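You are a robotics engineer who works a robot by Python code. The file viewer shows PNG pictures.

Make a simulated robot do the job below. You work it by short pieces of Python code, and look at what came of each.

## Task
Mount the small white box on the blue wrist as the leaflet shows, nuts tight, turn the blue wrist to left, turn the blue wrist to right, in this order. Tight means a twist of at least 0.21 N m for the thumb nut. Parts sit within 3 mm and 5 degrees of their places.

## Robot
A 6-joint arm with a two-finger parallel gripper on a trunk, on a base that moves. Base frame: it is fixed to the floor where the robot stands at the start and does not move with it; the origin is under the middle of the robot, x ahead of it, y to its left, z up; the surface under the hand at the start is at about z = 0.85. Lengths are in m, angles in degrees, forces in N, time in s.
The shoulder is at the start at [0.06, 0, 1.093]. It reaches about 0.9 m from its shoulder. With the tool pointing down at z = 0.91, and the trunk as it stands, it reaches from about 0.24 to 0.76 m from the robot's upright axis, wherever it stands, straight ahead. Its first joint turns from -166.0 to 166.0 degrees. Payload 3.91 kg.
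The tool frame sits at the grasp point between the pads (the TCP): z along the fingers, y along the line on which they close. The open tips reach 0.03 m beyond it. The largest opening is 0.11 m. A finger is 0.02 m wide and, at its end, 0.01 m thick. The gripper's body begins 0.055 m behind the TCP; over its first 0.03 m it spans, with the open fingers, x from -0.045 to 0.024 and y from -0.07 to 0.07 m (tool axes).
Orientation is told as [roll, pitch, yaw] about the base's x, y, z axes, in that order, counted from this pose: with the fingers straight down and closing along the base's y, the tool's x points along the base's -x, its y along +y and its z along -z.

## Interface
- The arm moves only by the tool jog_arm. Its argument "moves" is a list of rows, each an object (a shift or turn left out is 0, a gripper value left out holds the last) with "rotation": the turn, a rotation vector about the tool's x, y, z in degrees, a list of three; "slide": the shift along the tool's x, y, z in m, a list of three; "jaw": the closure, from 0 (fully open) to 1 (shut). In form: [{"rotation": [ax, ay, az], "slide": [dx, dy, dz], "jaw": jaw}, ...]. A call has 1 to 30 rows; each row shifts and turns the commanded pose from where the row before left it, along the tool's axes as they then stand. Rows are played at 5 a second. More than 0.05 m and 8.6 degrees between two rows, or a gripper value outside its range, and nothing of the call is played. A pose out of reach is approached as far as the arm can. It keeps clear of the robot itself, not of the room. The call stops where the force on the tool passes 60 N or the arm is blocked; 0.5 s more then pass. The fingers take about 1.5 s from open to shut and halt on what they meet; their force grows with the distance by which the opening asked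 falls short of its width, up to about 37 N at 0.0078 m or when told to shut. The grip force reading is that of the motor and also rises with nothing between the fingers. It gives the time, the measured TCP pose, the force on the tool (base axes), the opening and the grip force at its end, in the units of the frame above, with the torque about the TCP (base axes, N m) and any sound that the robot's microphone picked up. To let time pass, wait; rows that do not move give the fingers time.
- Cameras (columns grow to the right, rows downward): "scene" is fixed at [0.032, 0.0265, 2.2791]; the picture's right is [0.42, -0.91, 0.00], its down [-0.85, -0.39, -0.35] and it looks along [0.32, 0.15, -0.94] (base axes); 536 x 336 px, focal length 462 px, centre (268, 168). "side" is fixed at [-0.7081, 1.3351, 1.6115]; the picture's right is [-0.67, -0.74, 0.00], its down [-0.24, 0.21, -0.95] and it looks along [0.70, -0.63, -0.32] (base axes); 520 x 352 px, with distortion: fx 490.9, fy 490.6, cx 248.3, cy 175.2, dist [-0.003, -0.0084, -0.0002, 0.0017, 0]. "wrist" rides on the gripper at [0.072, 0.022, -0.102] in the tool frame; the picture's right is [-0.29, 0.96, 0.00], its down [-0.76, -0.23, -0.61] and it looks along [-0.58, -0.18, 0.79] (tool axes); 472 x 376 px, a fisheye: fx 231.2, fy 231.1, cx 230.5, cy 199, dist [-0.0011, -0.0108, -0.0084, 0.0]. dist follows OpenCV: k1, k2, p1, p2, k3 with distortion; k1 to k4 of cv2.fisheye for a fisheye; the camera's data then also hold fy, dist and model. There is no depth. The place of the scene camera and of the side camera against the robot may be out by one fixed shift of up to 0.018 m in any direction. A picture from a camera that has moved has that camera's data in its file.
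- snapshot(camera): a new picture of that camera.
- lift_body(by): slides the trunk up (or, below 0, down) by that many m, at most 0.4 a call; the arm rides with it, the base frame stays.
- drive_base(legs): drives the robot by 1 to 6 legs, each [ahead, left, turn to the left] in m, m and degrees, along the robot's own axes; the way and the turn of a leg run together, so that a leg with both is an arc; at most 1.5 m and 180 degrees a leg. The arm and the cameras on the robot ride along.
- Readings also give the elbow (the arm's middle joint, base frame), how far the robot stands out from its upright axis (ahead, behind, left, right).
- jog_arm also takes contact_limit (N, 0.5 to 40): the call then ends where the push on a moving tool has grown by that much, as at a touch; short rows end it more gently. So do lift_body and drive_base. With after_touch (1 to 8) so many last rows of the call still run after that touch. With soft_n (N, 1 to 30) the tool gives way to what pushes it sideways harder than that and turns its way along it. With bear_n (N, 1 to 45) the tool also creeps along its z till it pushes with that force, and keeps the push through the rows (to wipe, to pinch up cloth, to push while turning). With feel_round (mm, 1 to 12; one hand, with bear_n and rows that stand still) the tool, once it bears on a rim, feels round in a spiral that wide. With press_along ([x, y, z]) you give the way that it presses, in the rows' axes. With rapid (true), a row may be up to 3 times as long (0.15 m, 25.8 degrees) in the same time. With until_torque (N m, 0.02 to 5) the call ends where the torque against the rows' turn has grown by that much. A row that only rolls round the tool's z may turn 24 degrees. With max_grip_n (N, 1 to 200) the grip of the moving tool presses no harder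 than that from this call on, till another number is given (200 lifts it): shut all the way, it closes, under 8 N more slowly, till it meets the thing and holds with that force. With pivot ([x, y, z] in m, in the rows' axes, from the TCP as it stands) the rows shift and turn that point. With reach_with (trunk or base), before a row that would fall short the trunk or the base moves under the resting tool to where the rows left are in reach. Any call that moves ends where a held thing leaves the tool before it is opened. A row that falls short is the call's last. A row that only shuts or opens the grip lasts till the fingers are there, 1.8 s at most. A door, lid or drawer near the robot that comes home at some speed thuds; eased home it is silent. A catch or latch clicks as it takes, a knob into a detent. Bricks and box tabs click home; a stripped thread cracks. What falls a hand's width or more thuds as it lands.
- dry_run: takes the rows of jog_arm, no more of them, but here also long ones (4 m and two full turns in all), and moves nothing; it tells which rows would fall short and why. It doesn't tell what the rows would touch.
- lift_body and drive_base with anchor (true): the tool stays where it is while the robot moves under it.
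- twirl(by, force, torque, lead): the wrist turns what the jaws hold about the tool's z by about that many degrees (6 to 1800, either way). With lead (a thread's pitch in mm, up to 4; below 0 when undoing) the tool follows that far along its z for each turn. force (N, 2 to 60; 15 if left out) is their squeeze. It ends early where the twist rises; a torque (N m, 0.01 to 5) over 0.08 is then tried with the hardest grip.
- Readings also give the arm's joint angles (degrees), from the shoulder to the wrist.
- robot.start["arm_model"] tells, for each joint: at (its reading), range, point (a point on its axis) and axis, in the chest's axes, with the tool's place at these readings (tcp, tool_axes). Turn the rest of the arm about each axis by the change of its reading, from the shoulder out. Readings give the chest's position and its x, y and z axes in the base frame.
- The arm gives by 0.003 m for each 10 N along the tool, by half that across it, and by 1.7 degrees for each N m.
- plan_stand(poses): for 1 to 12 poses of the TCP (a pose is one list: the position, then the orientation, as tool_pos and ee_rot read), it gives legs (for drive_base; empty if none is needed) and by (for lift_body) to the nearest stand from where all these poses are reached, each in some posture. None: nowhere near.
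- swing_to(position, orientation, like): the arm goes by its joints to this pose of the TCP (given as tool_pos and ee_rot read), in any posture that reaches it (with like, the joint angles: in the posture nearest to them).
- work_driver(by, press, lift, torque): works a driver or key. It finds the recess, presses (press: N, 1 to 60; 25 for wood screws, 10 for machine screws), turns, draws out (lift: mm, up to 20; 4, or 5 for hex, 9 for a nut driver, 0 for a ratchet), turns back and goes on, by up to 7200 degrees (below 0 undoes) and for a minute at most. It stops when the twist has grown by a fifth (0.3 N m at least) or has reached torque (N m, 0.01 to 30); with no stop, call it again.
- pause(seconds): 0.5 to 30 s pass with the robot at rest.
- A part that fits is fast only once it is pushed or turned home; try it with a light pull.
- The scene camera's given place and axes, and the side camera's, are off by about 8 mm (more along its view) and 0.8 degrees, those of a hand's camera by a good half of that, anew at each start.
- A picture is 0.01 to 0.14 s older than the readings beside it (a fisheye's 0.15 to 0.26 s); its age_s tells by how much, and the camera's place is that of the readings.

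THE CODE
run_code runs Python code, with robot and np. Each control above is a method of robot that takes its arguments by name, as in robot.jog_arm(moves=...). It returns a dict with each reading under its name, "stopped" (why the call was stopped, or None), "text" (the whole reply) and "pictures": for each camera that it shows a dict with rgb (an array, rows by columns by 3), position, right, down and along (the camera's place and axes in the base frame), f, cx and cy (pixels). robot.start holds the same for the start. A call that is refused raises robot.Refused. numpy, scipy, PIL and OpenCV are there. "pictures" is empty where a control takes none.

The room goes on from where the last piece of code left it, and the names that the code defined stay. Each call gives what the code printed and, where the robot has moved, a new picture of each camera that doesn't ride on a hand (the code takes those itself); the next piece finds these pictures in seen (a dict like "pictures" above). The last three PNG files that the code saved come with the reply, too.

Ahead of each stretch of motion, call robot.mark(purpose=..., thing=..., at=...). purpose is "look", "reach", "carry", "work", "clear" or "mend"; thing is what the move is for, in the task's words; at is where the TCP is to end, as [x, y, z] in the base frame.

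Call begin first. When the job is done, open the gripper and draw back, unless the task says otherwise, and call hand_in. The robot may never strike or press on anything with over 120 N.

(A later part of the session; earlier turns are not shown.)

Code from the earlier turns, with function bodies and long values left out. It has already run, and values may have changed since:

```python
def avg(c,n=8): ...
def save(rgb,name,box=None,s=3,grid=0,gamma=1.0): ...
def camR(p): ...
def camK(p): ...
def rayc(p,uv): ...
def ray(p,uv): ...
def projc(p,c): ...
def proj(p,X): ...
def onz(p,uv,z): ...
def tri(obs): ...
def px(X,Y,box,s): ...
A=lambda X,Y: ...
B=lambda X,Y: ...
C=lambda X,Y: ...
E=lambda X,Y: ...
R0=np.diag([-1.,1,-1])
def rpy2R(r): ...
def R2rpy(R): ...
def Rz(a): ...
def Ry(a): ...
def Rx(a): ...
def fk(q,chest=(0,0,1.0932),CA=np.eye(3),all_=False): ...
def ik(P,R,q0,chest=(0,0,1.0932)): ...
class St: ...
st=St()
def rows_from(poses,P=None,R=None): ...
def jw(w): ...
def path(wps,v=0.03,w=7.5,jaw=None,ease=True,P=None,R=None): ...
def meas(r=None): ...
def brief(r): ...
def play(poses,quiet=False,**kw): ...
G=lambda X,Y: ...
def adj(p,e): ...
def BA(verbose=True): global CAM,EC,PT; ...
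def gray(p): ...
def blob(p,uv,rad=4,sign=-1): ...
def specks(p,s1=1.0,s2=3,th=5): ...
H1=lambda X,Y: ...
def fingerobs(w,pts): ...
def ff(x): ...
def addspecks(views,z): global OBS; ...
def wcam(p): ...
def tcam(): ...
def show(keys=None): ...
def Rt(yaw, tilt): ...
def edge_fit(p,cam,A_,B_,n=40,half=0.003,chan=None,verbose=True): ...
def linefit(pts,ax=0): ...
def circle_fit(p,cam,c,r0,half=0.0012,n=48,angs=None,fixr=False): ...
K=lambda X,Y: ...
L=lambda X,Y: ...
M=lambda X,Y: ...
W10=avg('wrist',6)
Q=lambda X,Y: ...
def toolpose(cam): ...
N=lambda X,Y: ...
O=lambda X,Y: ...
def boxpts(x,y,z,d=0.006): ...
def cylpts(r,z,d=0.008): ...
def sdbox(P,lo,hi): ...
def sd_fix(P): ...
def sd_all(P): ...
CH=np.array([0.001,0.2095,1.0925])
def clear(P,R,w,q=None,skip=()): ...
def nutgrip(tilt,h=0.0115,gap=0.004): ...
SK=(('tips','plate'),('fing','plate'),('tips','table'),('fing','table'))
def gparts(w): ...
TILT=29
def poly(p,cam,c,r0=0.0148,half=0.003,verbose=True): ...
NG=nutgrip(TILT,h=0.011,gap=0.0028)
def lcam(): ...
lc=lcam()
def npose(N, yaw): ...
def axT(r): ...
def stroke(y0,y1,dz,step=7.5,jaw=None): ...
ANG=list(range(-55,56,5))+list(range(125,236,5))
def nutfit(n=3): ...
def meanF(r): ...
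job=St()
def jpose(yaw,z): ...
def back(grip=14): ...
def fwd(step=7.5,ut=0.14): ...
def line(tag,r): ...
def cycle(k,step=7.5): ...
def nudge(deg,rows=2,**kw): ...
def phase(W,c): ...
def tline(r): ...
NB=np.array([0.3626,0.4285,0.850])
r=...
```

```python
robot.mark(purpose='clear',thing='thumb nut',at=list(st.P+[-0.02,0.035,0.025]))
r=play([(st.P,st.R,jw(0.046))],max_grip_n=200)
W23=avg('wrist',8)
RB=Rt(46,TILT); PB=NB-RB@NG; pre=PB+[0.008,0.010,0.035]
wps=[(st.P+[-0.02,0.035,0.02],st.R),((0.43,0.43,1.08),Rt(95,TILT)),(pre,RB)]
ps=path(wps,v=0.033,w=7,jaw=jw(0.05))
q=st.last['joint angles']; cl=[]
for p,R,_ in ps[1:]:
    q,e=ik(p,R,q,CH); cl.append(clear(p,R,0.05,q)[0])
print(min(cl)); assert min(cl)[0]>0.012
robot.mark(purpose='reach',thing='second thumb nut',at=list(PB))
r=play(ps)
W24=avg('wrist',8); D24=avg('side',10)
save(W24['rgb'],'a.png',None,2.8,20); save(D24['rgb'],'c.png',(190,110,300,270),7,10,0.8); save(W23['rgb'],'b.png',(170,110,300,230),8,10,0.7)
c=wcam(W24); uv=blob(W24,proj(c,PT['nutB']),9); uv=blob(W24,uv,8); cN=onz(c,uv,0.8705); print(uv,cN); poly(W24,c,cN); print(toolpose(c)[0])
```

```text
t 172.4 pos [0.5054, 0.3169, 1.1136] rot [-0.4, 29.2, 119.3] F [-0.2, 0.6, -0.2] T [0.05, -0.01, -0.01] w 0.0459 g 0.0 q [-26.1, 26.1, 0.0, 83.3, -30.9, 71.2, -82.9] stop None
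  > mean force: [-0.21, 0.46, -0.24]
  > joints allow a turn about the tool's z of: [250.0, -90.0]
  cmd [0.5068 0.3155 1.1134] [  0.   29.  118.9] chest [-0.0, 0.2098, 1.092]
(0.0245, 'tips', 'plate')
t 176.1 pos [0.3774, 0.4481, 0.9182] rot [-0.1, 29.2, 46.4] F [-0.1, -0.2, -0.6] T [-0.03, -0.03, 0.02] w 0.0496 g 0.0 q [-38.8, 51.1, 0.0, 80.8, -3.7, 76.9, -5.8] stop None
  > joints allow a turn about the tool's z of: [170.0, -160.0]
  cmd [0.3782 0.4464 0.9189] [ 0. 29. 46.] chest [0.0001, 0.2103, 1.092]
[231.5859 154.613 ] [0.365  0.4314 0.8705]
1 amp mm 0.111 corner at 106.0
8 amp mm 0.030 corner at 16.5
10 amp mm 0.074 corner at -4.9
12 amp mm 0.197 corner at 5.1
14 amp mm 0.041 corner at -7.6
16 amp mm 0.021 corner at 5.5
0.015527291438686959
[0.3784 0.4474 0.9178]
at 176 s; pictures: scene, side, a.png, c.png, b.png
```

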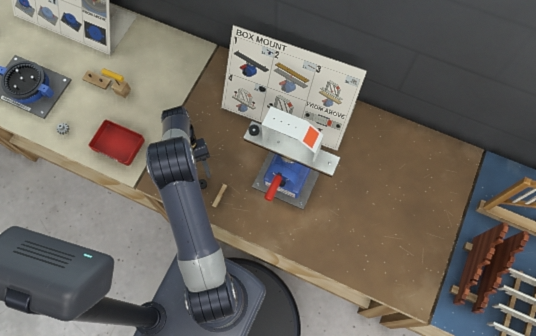

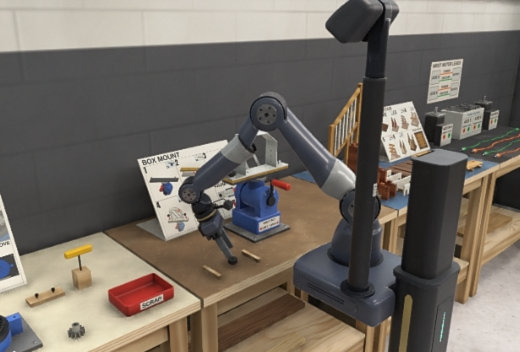

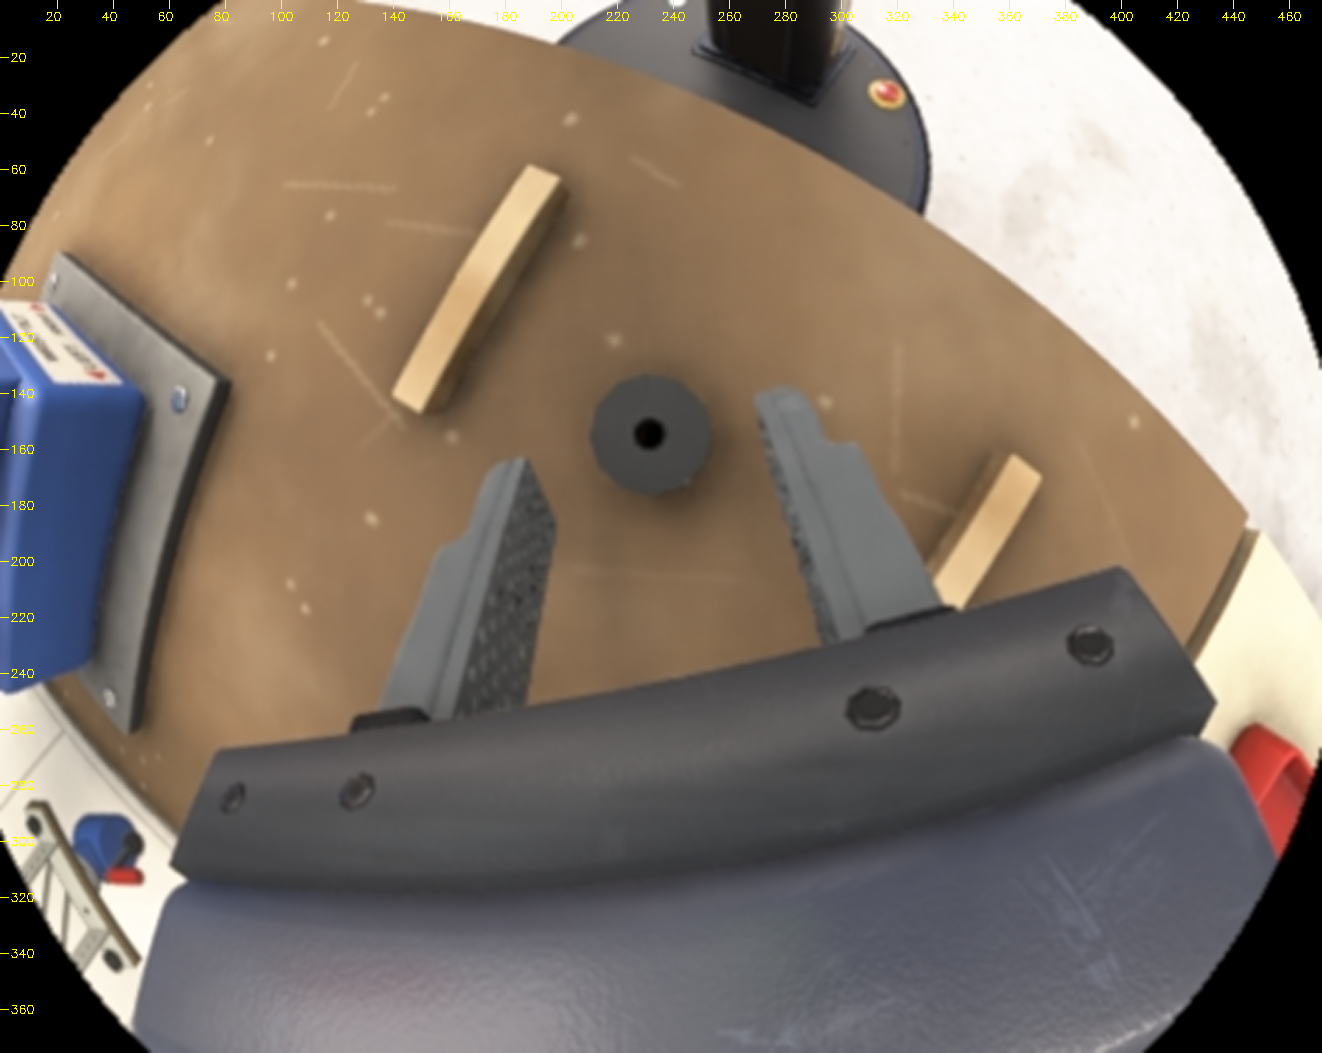

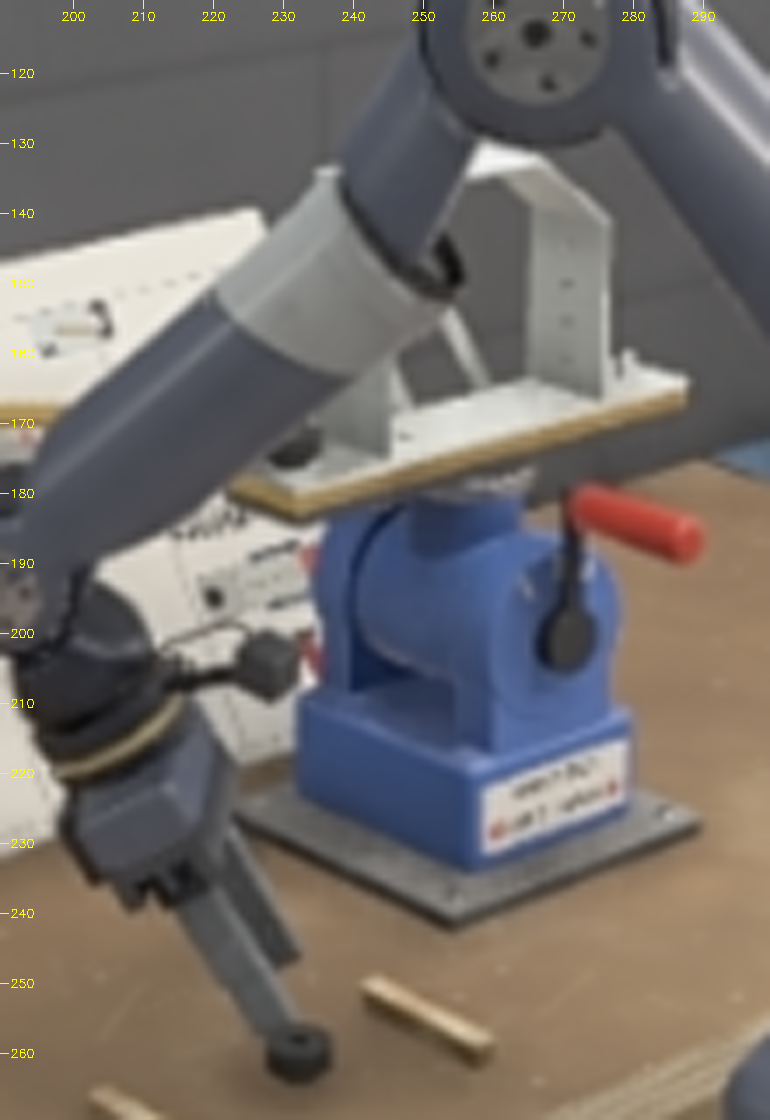

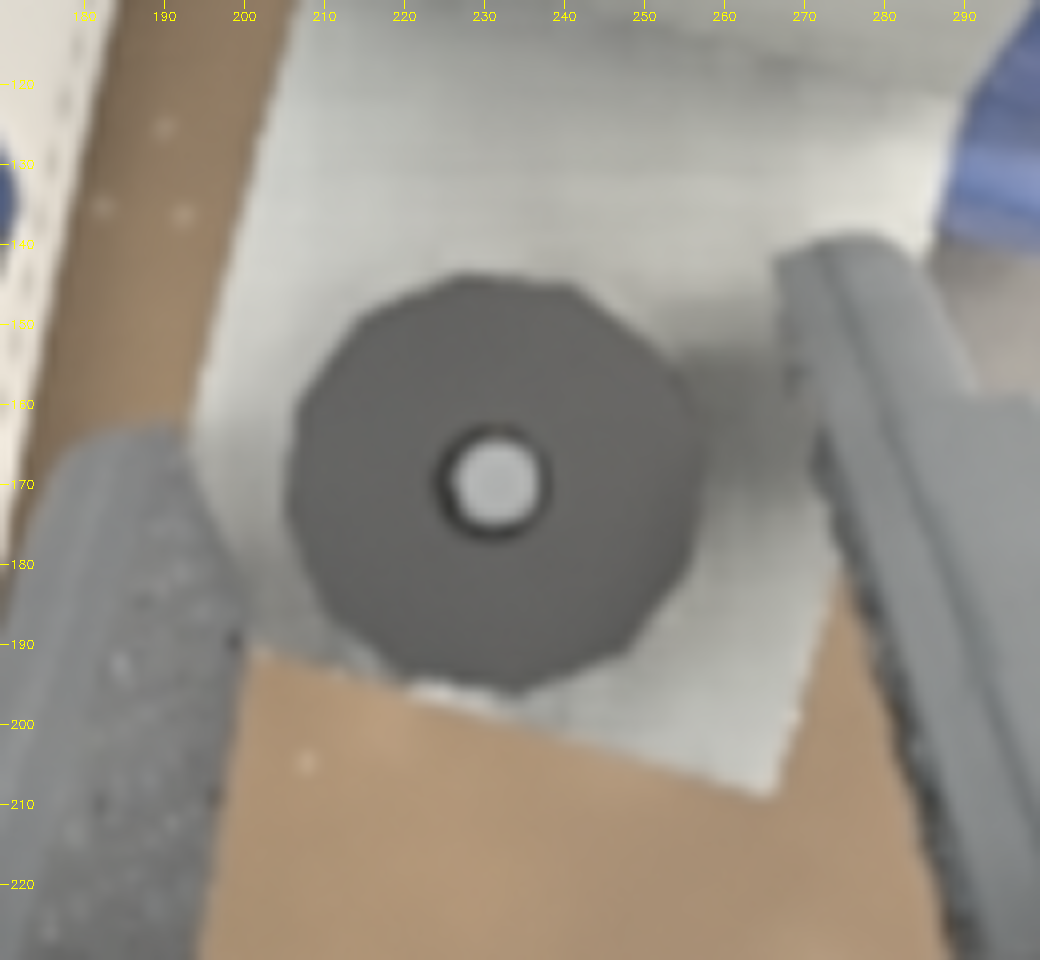

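```python
st.P=np.array([0.3784,0.4474,0.9182]); RB=Rt(49.5,TILT); PB=np.array([0.365,0.4314,0.850])-RB@nutgrip(TILT,0.0105,0.003)
r=play(path([(PB+[0.001,0.001,0.012],RB),(PB,RB)],v=0.018)+[(PB,RB,None),(PB,RB,1.0)])
W25=avg('wrist',8); save(W25['rgb'],'a.png',(150,100,310,230),6,10,0.8)
nh,rr,_=circle_fit(W25,lc,onz(lc,(231.3,169.5),0.0135),0.0039); print(nh,rr,circle_fit(W25,lc,nh,0.0152,half=0.0015,angs=ANG))
NBL=np.array([nh[0],nh[1],0.034])
SR=np.array([0.5116,0.0768,1.0928])
tgt=npose(SR+[0,0,0.004],-30)
wps=[(st.P+[-0.005,0,0.06],RB),((0.36,0.40,1.08),Rt(40,TILT)),((0.35,0.27,1.17),Rt(15,24)),((0.37,0.10,1.165),Rt(-15,24)),((0.455,0.035,1.15),Rt(-30,TILT)),(tgt[0]+[-0.008,-0.014,0.006],tgt[1]),tgt]
ps=path(wps,v=0.035)
q=st.last['joint angles']
for p,R,_ in ps[1:]:
    q,e=ik(p,R,q,CH); print(p,np.round(q),clear(p,R,0.03,q,(('tips','table'),))[:2])
for yw in (-30,-90,-150):
    for z in (1.0785,1.084): p,R=npose([*SR[:2],z],yw); q,e=ik(p,R,q,CH); print(yw,np.round(q),clear(p,R,0.04,q,SK)[:3])
```

```text
t 178.0 pos [0.3698, 0.4392, 0.8846] rot [-0.1, 29.1, 50.0] F [-0.2, 0.2, 0.2] T [0.01, 0.06, 0.02] w 0.0296 g 37.5 q [-39.4, 54.1, 0.0, 83.1, -5.6, 71.6, -7.6] stop None
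  > mean force: [0.16, 0.24, -0.19]
  > joints allow a turn about the tool's z of: [180.0, -160.0]
  cmd [0.3718 0.4394 0.8841] [ 0.  29.  49.5] chest [0.0001, 0.2103, 1.092]
[ 0.0108 -0.0002  0.0135] 0.003965584649810837 (array([ 0.0107, -0.    ,  0.0135]), np.float64(0.015366942892022372), np.float64(0.10845554785842737))
[0.3685 0.4394 0.9215] [-39.  49.   0.  84.  -5.  76.  -8.] [(0.0636, 'fing', 'table'), (0.0978, 'body', 'table')]
[0.3661 0.439  0.9552] [-39.  45.   0.  84.  -5.  80.  -7.] [(0.0939, 'body', 'plate'), (0.0972, 'fing', 'table')]
[0.3644 0.434  0.9902] [-39.  41.   0.  84.  -4.  84.  -6.] [(0.0876, 'body', 'plate'), (0.1261, 'wrist', 'plate')]
[0.3629 0.4243 1.025 ] [-37.  37.   0.  84.  -3.  88.  -6.] [(0.0813, 'body', 'plate'), (0.1201, 'body', 'blue')]
[0.3614 0.4116 1.0571] [-36.  33.   0.  83.  -3.  92.  -6.] [(0.0747, 'body', 'plate'), (0.1114, 'fing', 'plate')]
[0.3597 0.3976 1.0839] [-34.  30.   0.  83.  -3.  95.  -5.] [(0.0699, 'body', 'plate'), (0.106, 'fing', 'plate')]
[0.3572 0.3773 1.1099] [-31.  26.   0.  84.  -2.  98.  -3.] [(0.0723, 'body', 'plate'), (0.0917, 'body', 'box')]
[0.3544 0.3498 1.1352] [-26.  21.   0.  85.  -1. 100.  -2.] [(0.0642, 'body', 'box'), (0.0937, 'body', 'plate')]
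[0.3518 0.3183 1.156 ] [-21.  17.   0.  86.  -1. 102.  -2.] [(0.0348, 'body', 'box'), (0.0794, 'wrist', 'box')]
[0.3502 0.2857 1.1683] [-16.  14.   0.  87.  -1. 103.  -2.] [(0.0396, 'body', 'box'), (0.0694, 'wrist', 'box')]
[0.3502 0.2541 1.1699] [-10.  13.   0.  89.  -1. 102.  -2.] [(0.0453, 'body', 'box'), (0.0648, 'wrist', 'box')]
[0.352  0.2191 1.1695] [ -3.  13.   0.  89.  -1. 102.  -3.] [(0.049, 'body', 'box'), (0.0625, 'wrist', 'box')]
[0.3553 0.1823 1.1686] [  4.  14.   0.  88.  -2. 102.  -4.] [(0.0518, 'body', 'box'), (0.0593, 'wrist', 'box')]
[0.3601 0.1466 1.1674] [ 11.  15.   0.  87.  -2. 102.  -5.] [(0.0409, 'body', 'box'), (0.0549, 'wrist', 'box')]
[0.3662 0.1147 1.1659] [ 16.  17.   0.  84.  -2. 103.  -4.] [(0.0294, 'body', 'box'), (0.056, 'wrist', 'box')]
[0.3756 0.0879 1.1639] [ 20.  20.   0.  81.  -1. 104.  -3.] [(0.0179, 'body', 'box'), (0.0663, 'fing', 'box')]
[0.3999 0.0608 1.1598] [ 23.  26.   0.  74.  -1. 106.  -2.] [(0.0201, 'body', 'box'), (0.0556, 'fing', 'box')]
[0.4323 0.0404 1.1542] [ 25.  33.   0.  65.   1. 110.   2.] [(0.0346, 'body', 'box'), (0.0593, 'fing', 'box')]
[0.4636 0.0357 1.1484] [ 25.  39.   0.  57.   3. 113.   6.] [(0.0369, 'body', 'box'), (0.0402, 'tips', 'plate')]
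[0.4975 0.0472 1.1418] [ 22.  44.   0.  50.   4. 115.   9.] [(0.0252, 'body', 'box'), (0.0322, 'tips', 'plate')]
[0.5159 0.0611 1.1352] [ 20.  46.   0.  47.   5. 115.  11.] [(0.0143, 'body', 'box'), (0.0217, 'tips', 'box')]
[0.521  0.0716 1.1308] [ 19.  47.   0.  47.   6. 114.  12.] [(0.0112, 'tips', 'box'), (0.0126, 'fing', 'box')]
-30 [ 19.  47.   0.  49.   6. 112.  12.] [(0.0069, 'tips', 'box'), (0.0082, 'fing', 'box'), (0.0101, 'body', 'box')]
-30 [ 19.  47.   0.  49.   6. 112.  12.] [(0.0069, 'tips', 'box'), (0.0082, 'fing', 'box'), (0.0101, 'body', 'box')]
-90 [28. 37.  0. 67. 25. 91. 59.] [(0.0272, 'tips', 'box'), (0.0394, 'fing', 'box'), (0.0473, 'tips', 'blue')]
-90 [28. 36.  0. 67. 25. 91. 59.] [(0.0272, 'tips', 'box'), (0.0394, 'fing', 'box'), (0.0511, 'tips', 'blue')]
-150 [ 28.  21.   0.  91.  30.  56. 108.] [(0.0072, 'tips', 'box'), (0.0085, 'fing', 'box'), (0.0093, 'body', 'box')]
-150 [ 28.  20.   0.  90.  29.  57. 108.] [(0.0072, 'tips', 'box'), (0.0085, 'fing', 'box'), (0.0093, 'body', 'box')]
at 178 s; pictures: scene, side, a.png
```

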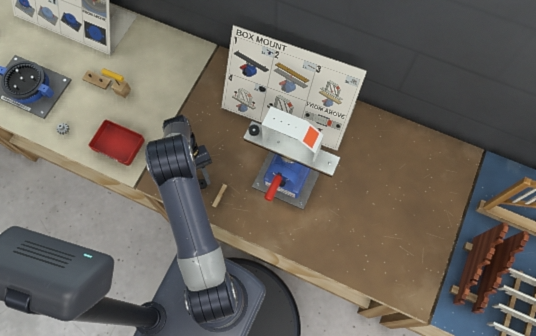

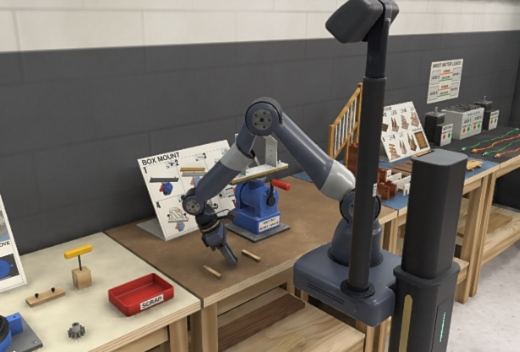

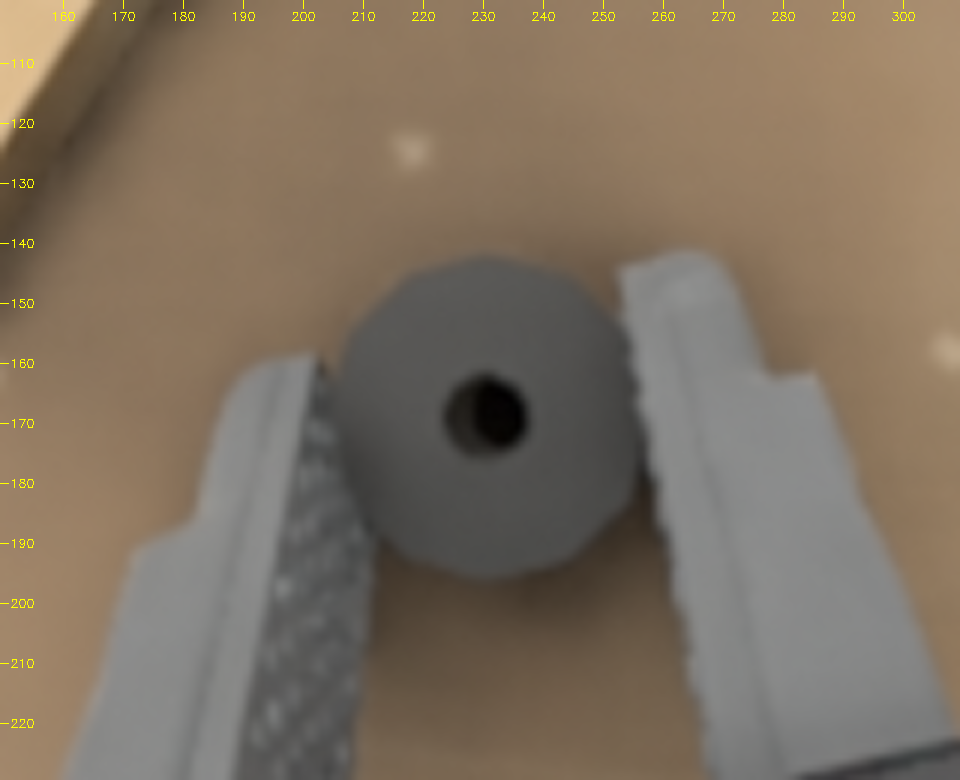

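```python
st.P=np.array([0.3708,0.4393,0.8843])
tgt=npose(SR+[0,0,0.0035],-30)
wps=[(st.P+[-0.005,0,0.06],RB),((0.355,0.40,1.08),Rt(40,25)),((0.345,0.27,1.165),Rt(15,21)),((0.36,0.09,1.16),Rt(-15,22)),((0.45,0.028,1.145),Rt(-30,26)),(tgt[0]+[-0.008,-0.016,0.003],Rt(-30,28.5)),tgt]
ps=path(wps,v=0.035)
q=st.last['joint angles']; cl=[]
for p,R,_ in ps[1:]:
    q,e=ik(p,R,q,CH); cl.append(clear(p,R,0.03,q,(('tips','table'),))[0])
print(cl[-9:])
t=robot.dry_run(moves=rows_from(ps))['text']; print(t)
if 'every row' in t:
    robot.mark(purpose='carry',thing='second thumb nut',at=list(npose(SR-[0,0,0.009],-30)[0]))
    r=play(ps)
    W26=avg('wrist',12); save(W26['rgb'],'a.png',(170,100,300,230),9,10,0.6); D26=avg('side',10); save(D26['rgb'],'c.png',(215,90,325,200),10,10,0.8)
    print(proj(lc,NBL),proj(lc,NBL+[0,0,0.003]),toolpose(wcam(W26))[0])
```

```text
[(0.0445, 'body', 'box'), (0.0344, 'body', 'box'), (0.0228, 'body', 'box'), (0.0288, 'body', 'box'), (0.039, 'body', 'box'), (0.0328, 'tips', 'plate'), (0.023, 'body', 'box'), (0.0145, 'body', 'box'), (0.0112, 'tips', 'box')]
every row is in reach
t 184.0 pos [0.5226, 0.0718, 1.1311] rot [-0.1, 28.8, -29.6] F [-0.6, 0.7, -0.8] T [0.04, -0.02, 0.01] w 0.0296 g 37.1 q [18.7, 46.7, 0.0, 47.3, 5.8, 114.2, 12.1] stop None
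  > joints allow a turn about the tool's z of: [160.0, -180.0]
  cmd [0.521  0.0716 1.1303] [ -0.  29. -30.] chest [0.0013, 0.2088, 1.0918]
[234.6192 168.0522] [235.1413 167.9301] [0.5224 0.0717 1.1318]
at 184 s; pictures: scene, side, a.png, c.png
```

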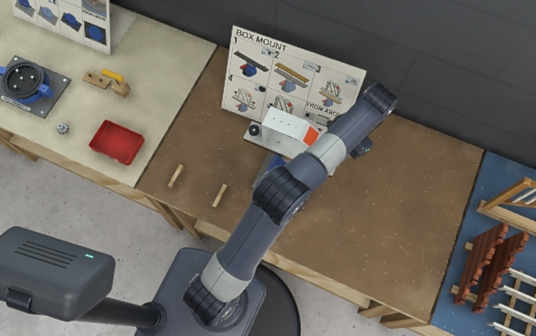

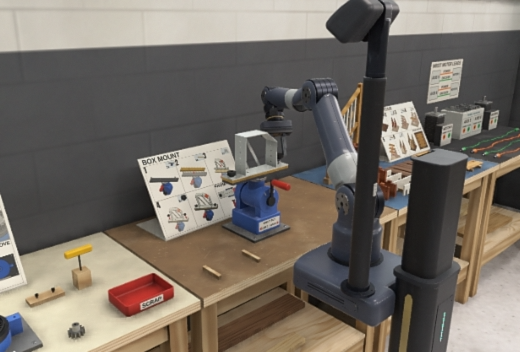

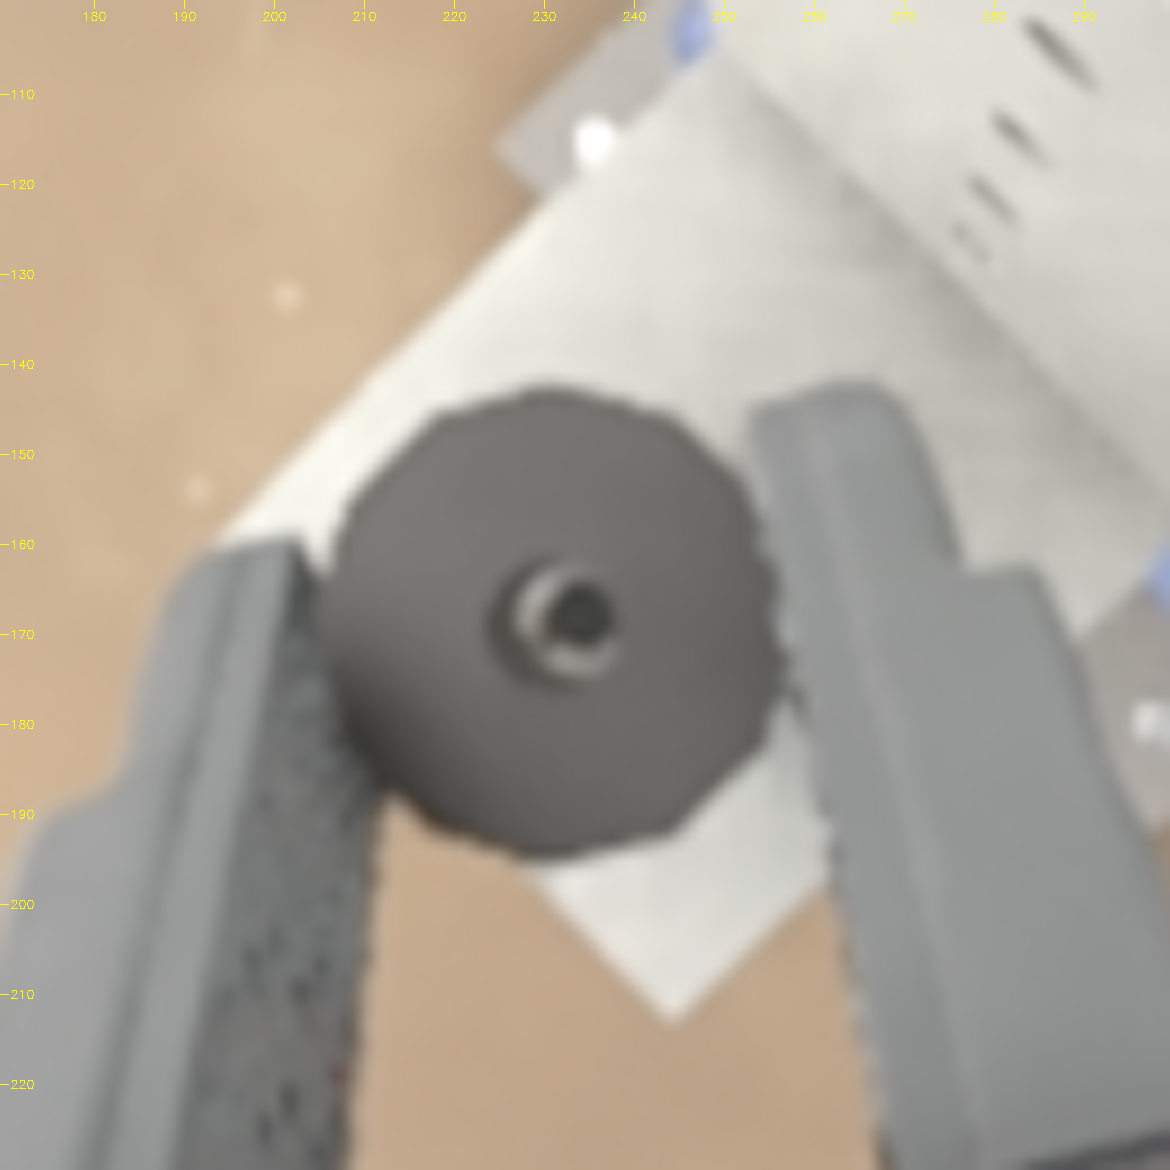

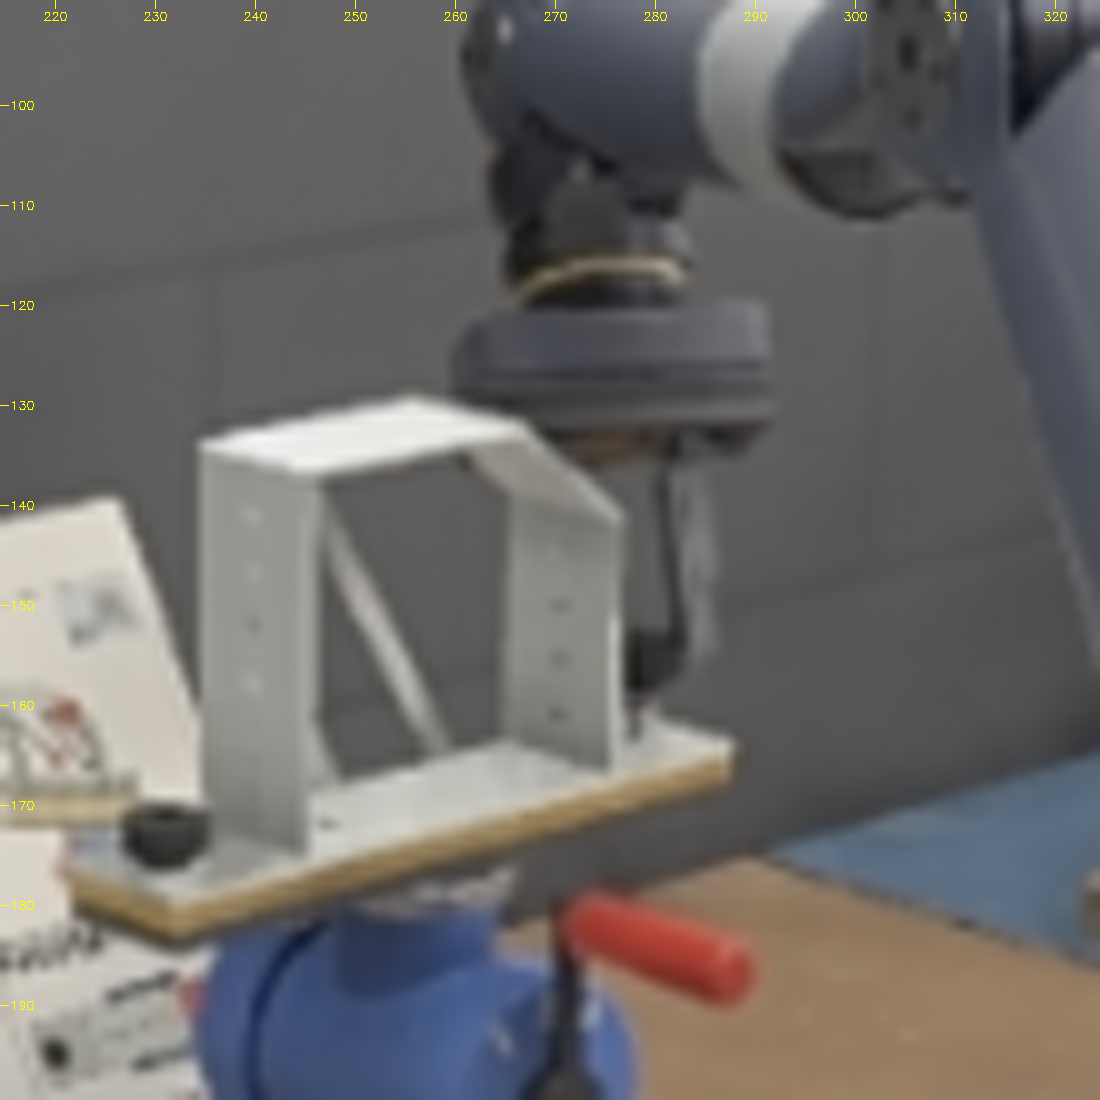

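```python
R30=Rt(-30,TILT); p0=st.P+Rz(-30)@R0@np.array([0.0001,-0.0002,0])
ps=[(p0-[0,0,dz],R30) for dz in [0.002,0.004,0.006,0.008,0.010,0.0115,0.013,0.014,0.015,0.016,0.017]]
r=play(ps,contact_limit=4)
W27=avg('wrist',12); save(W27['rgb'],'a.png',(170,100,300,230),7,10,0.8); D27=avg('side',10); save(D27['rgb'],'c.png',(215,110,325,200),9,10,0.8)
print(toolpose(wcam(W27))[0])
```

```text
t 186.5 pos [0.5218, 0.0728, 1.1177] rot [-0.2, 28.8, -29.7] F [1.4, -1.4, -1.2] T [-0.07, 0.02, 0.01] w 0.0295 g 36.6 q [18.7, 47.1, 0.0, 49.0, 5.5, 112.1, 11.8] stop stopped in row 10: the force on the tool changed by as much as was asked; the commanded pose now lies on the row's line, as far along as the tool got
  > joints allow a turn about the tool's z of: [160.0, -180.0]
  > stopped in row 10: the force on the tool changed by as much as was asked; the commanded pose now lies on the row's line, as far along as the tool got
  cmd [0.5218 0.0728 1.1177] [ -0.2  28.8 -29.7] chest [0.0014, 0.2086, 1.0918]
[0.522  0.0712 1.1164]
at 186 s; pictures: scene, side, a.png, c.png
```

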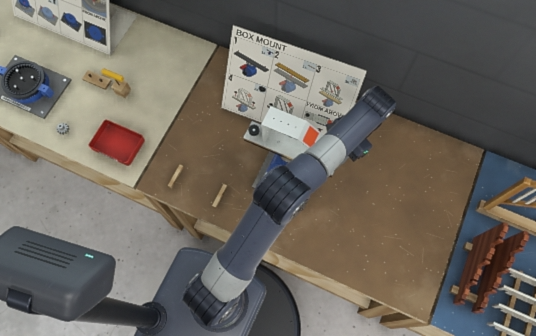

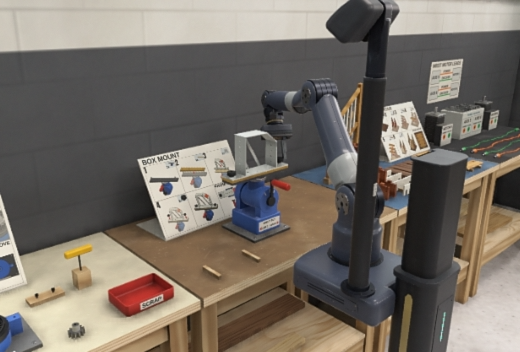

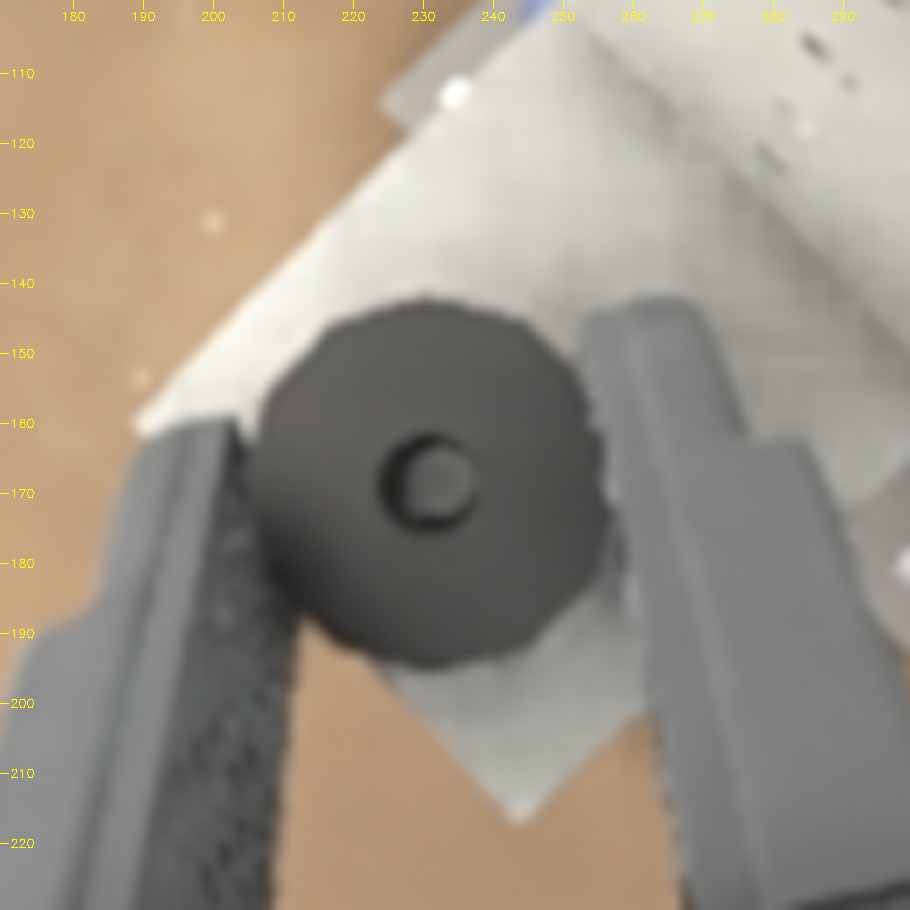

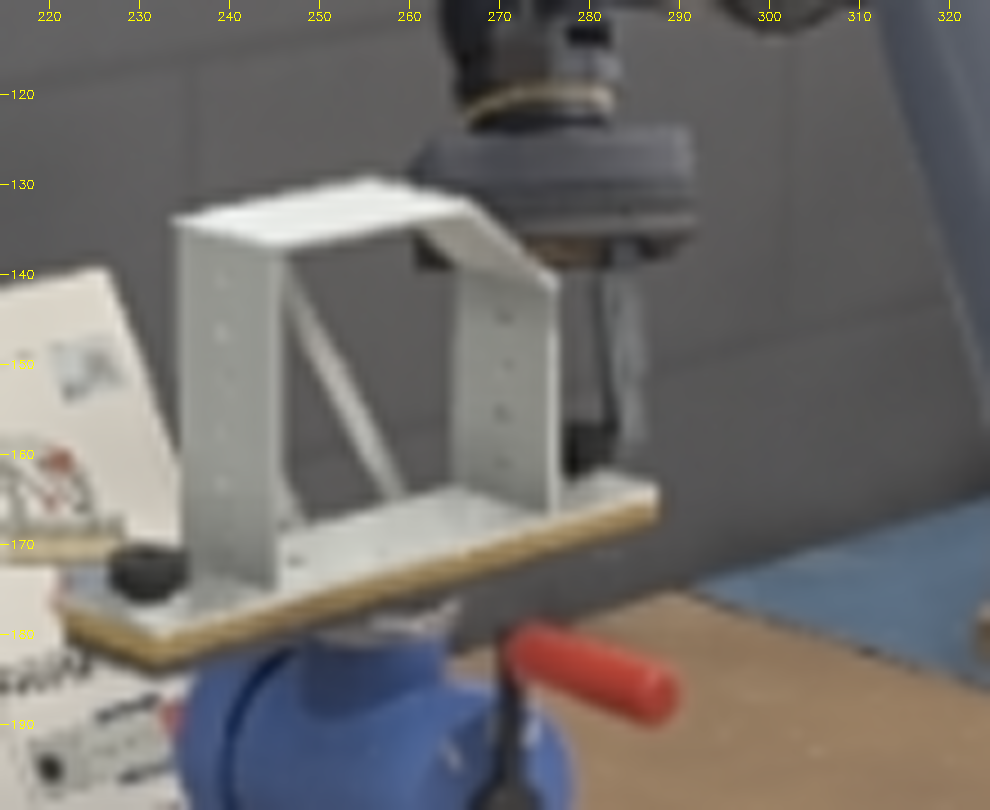

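```python
print(job.ax0,job.ax1)
st.P=np.array([p0[0],p0[1],1.1165]); st.R=R30
AX=st.P+Rz(-30)@R0@NBL+[0.0002,-0.0003,0]
job=St(); job.y0=-30; job.y1=-150; job.ax0=AX[:2].copy(); job.ax1=AX[:2]+[-0.0005,0]; job.z=AX[2]; job.yaw=-30; job.n=1; job.dz=0.00033
robot.mark(purpose='work',thing='second thumb nut',at=list(npose(AX,-150)[0]))
r=fwd(6,0.15); W=line('turn',r)
if not r['stopped'] and np.linalg.norm(meanF(r))<9:
    job.ax1=job.ax1+meanF(r)[:2]*0.0001
    W=cycle(3)
save(W['rgb'],'a.png',(130,80,330,240),5,10,0.7)
```

```text
[0.5107 0.3072] [0.5137 0.3068]
turn 1 t 190.9 yaw -149.9 z 1.1163 F [-5.8  2.1 -2.4] Tz 0.07 Tax 0.02 w 0.0291 g 37.3 nut [10.79 -0.04] r 15.25 None []
grip 2 t 196.8 yaw -29.5 z 1.1164 F [-0.3  0.5  0. ] Tz -0.02 Tax -0.01 w 0.0307 g 11.1 nut [11.89  0.03] r 15.23 None []
turn 2 t 200.6 yaw -149.9 z 1.1156 F [-3.8 -0.2 -0.1] Tz 0.04 Tax 0.02 w 0.0306 g 11.6 nut [11.74 -0.07] r 15.21 None []
grip 3 t 206.2 yaw -29.7 z 1.116 F [-0.4 -0.1  0.1] Tz -0.02 Tax -0.01 w 0.0309 g 11.0 nut [11.25  0.03] r 15.26 None []
turn 3 t 209.9 yaw -149.6 z 1.1158 F [-2.1 -0.8 -0.2] Tz 0.04 Tax 0.04 w 0.0309 g 10.6 nut [11.26 -0.05] r 15.17 None []
grip 4 t 215.0 yaw -29.5 z 1.1164 F [ 0.   0.4 -0.1] Tz 0.02 Tax 0.02 w 0.0298 g 10.8 nut [10.75  0.12] r 15.20 None []
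turn 4 t 218.8 yaw -149.7 z 1.1157 F [-0.3  0.6  0. ] Tz 0.0 Tax -0.01 w 0.0294 g 10.8 nut [10.82  0.07] r 15.14 None []
at 219 s; pictures: scene, side, a.png
```

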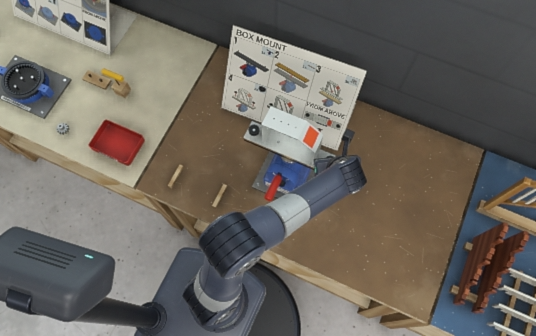

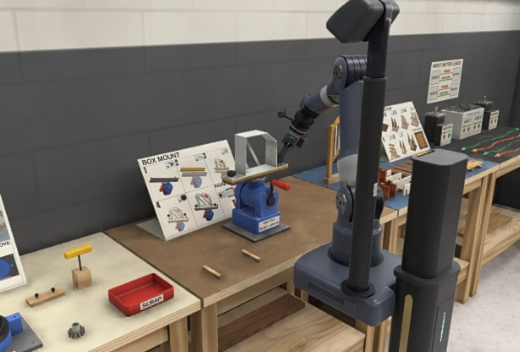

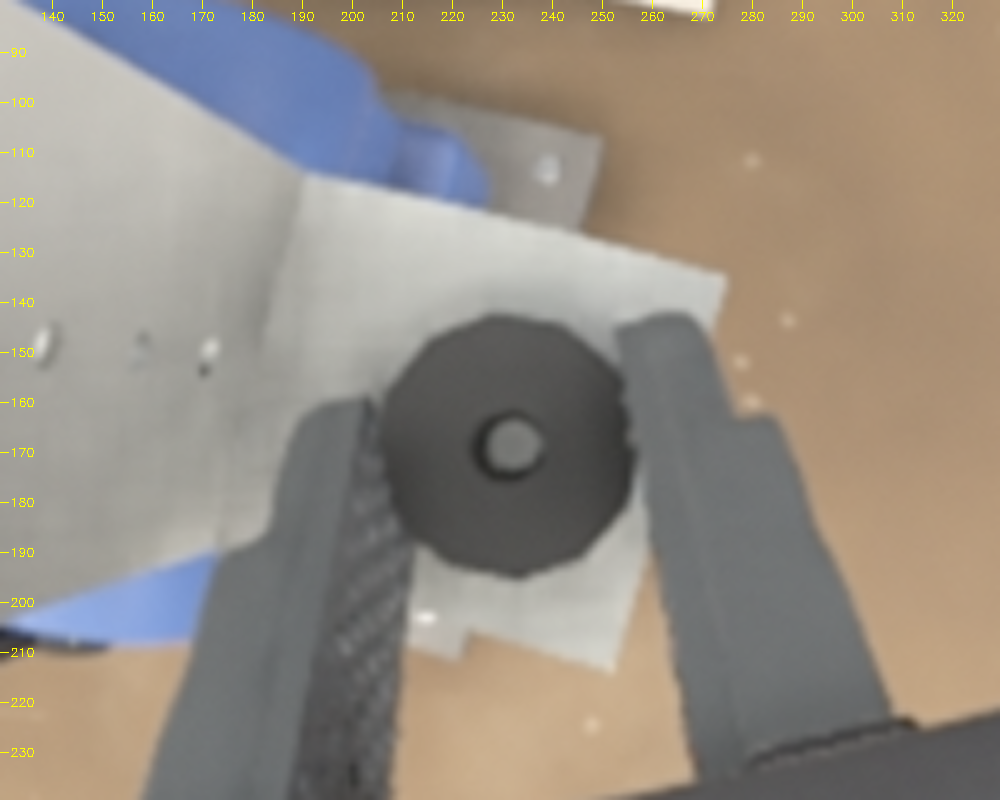

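```python
W=cycle(6)
if not st.last['stopped'] and job.n==10 and job.yaw==job.y1 and axT(st.last)<0.14:
    W=cycle(4,6)
save(W['rgb'],'a.png',(130,80,330,240),5,10,0.7); print(job.z)
```

```text
grip 5 t 223.8 yaw -29.6 z 1.1156 F [-0.7  0.3  0.7] Tz 0.0 Tax -0.00 w 0.0309 g 11.1 nut [10.33  0.09] r 15.14 None []
turn 5 t 227.5 yaw -149.7 z 1.1163 F [ 1.7  1.  -0.8] Tz 0.04 Tax 0.04 w 0.0309 g 11.4 nut [10.35  0.09] r 15.11 None []
grip 6 t 232.5 yaw -29.6 z 1.1152 F [-0.  -1.2 -0.1] Tz 0.01 Tax -0.01 w 0.0312 g 11.1 nut [10.63  0.16] r 15.17 None []
turn 6 t 236.4 yaw -149.9 z 1.1156 F [ 1.2 -1.9  0.6] Tz -0.07 Tax -0.05 w 0.0312 g 10.7 nut [10.69  0.15] r 15.13 None []
grip 7 t 241.6 yaw -29.5 z 1.1127 F [-0.2  0.2 -0.1] Tz -0.04 Tax -0.03 w 0.0296 g 10.9 nut [10.51  0.11] r 15.21 None []
turn 7 t 245.4 yaw -149.7 z 1.1145 F [ 1.5 -2.8 -0.7] Tz -0.07 Tax -0.04 w 0.029 g 10.5 nut [10.7   0.04] r 15.18 None []
grip 8 t 250.4 yaw -29.5 z 1.1152 F [-0.4  0.1  0.7] Tz -0.05 Tax -0.05 w 0.0309 g 10.7 nut [9.81 0.17] r 15.10 None []
turn 8 t 254.4 yaw -149.7 z 1.1129 F [ 4.4  3.8 -0.3] Tz 0.01 Tax -0.00 w 0.0309 g 10.9 nut [9.93 0.13] r 15.09 None []
grip 9 t 259.9 yaw -29.3 z 1.1139 F [-0.5  0.4  0.6] Tz 0.04 Tax 0.05 w 0.0313 g 10.6 nut [8.79 0.2 ] r 15.11 None []
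turn 9 t 263.8 yaw -149.4 z 1.113 F [5.9 1.5 0.1] Tz -0.05 Tax -0.03 w 0.0313 g 10.9 nut [8.86 0.13] r 15.11 None []
grip 10 t 269.4 yaw -29.2 z 1.1123 F [ 0.  -0.7  1. ] Tz -0.02 Tax -0.04 w 0.0295 g 11.4 nut [9.41 0.09] r 15.14 None []
turn 10 t 273.1 yaw -149.5 z 1.1126 F [ 1.4 -1.4 -0.5] Tz -0.04 Tax -0.02 w 0.0292 g 11.0 nut [9.3  0.01] r 15.18 None []
grip 11 t 278.0 yaw -29.3 z 1.1109 F [ 0.1 -0.6 -0.1] Tz 0.0 Tax -0.02 w 0.0309 g 10.8 nut [ 9.3  -0.03] r 15.35 None []
turn 11 t 283.0 yaw -149.5 z 1.1108 F [ 0.1  0.4 -0.7] Tz -0.04 Tax -0.04 w 0.0308 g 11.1 nut [ 9.36 -0.13] r 15.31 None []
grip 12 t 288.2 yaw -29.3 z 1.1115 F [ 0.1 -0.7  0.1] Tz 0.01 Tax -0.01 w 0.0314 g 11.4 nut [10.64  0.07] r 15.22 None []
turn 12 t 292.8 yaw -149.6 z 1.1122 F [-4.1  2.7  0.9] Tz 0.0 Tax -0.05 w 0.0314 g 11.1 nut [10.64 -0.05] r 15.20 None []
grip 13 t 298.8 yaw -29.2 z 1.1116 F [0.7 0.8 0. ] Tz -0.07 Tax -0.05 w 0.0293 g 11.5 nut [11.08  0.22] r 15.17 None []
turn 13 t 300.2 yaw -50.3 z 1.1129 F [ 0.1 -1.4 -0.6] Tz -0.13 Tax -0.14 w 0.0295 g 10.8 nut [10.73  0.15] r 15.14 stopped in row 5: the torque grew by the amount asked; the commanded pose is now the measured one []
1.0784841750000007
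at 300 s; pictures: scene, side, a.png
```

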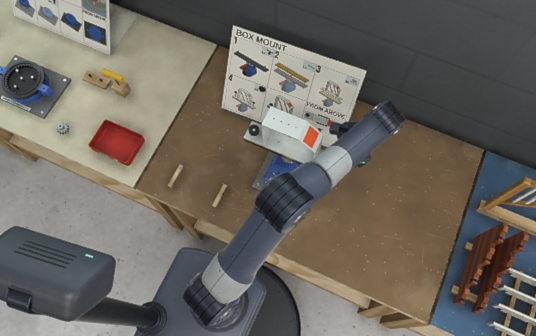

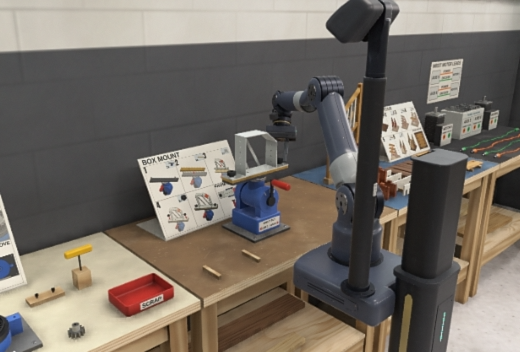

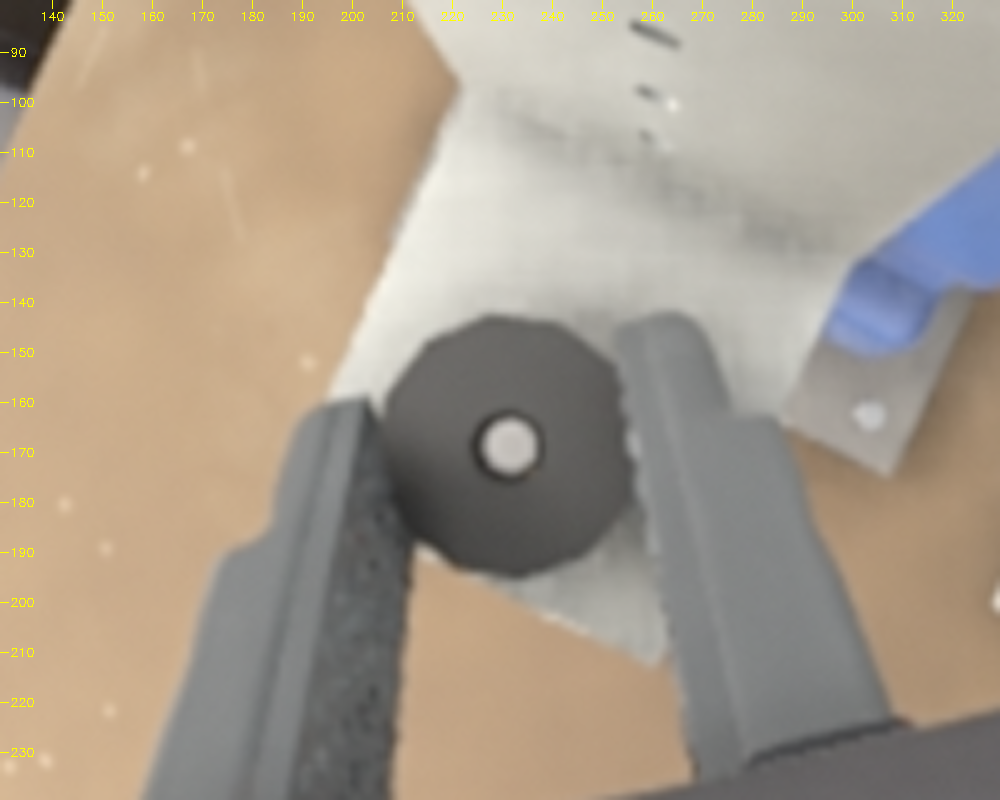

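```python
tline(st.last); job.z+=0.0003
for d_ in (6,4,4,3,3):
    r=nudge(d_,max_grip_n=24,until_torque=0.5); tline(r)
    if r['stopped'] or axT(r)>0.33: break
```

```text
t 300.2 cmd -50.3 yaw -50.3 F [0.1, -1.4, -0.6] T [-0.08, 0.1, -0.13] Tax -0.14 w 0.0295 g 10.8 phase (np.float64(7.4), np.float64(0.21)) stopped in row 5: the torque grew by the amount asked; the commanded pose is now the measured one ['stopped in row 5: the torque grew by the amount asked; the commanded pose is now the measured one']
t 300.9 cmd -56.3 yaw -55.3 F [0.6, 1.5, -0.8] T [0.0, 0.0, 0.3] Tax 0.31 w 0.0291 g 20.9 phase (np.float64(8.0), np.float64(0.21)) None []
t 302.2 cmd -60.3 yaw -59.3 F [0.3, 1.0, 2.2] T [-0.06, -0.08, 0.25] Tax 0.26 w 0.0291 g 21.1 phase (np.float64(7.8), np.float64(0.2)) None []
t 302.9 cmd -64.3 yaw -63.1 F [1.6, 1.7, 2.2] T [0.06, -0.02, 0.38] Tax 0.40 w 0.0291 g 20.9 phase (np.float64(8.0), np.float64(0.21)) None []
at 303 s; pictures: scene, side
```

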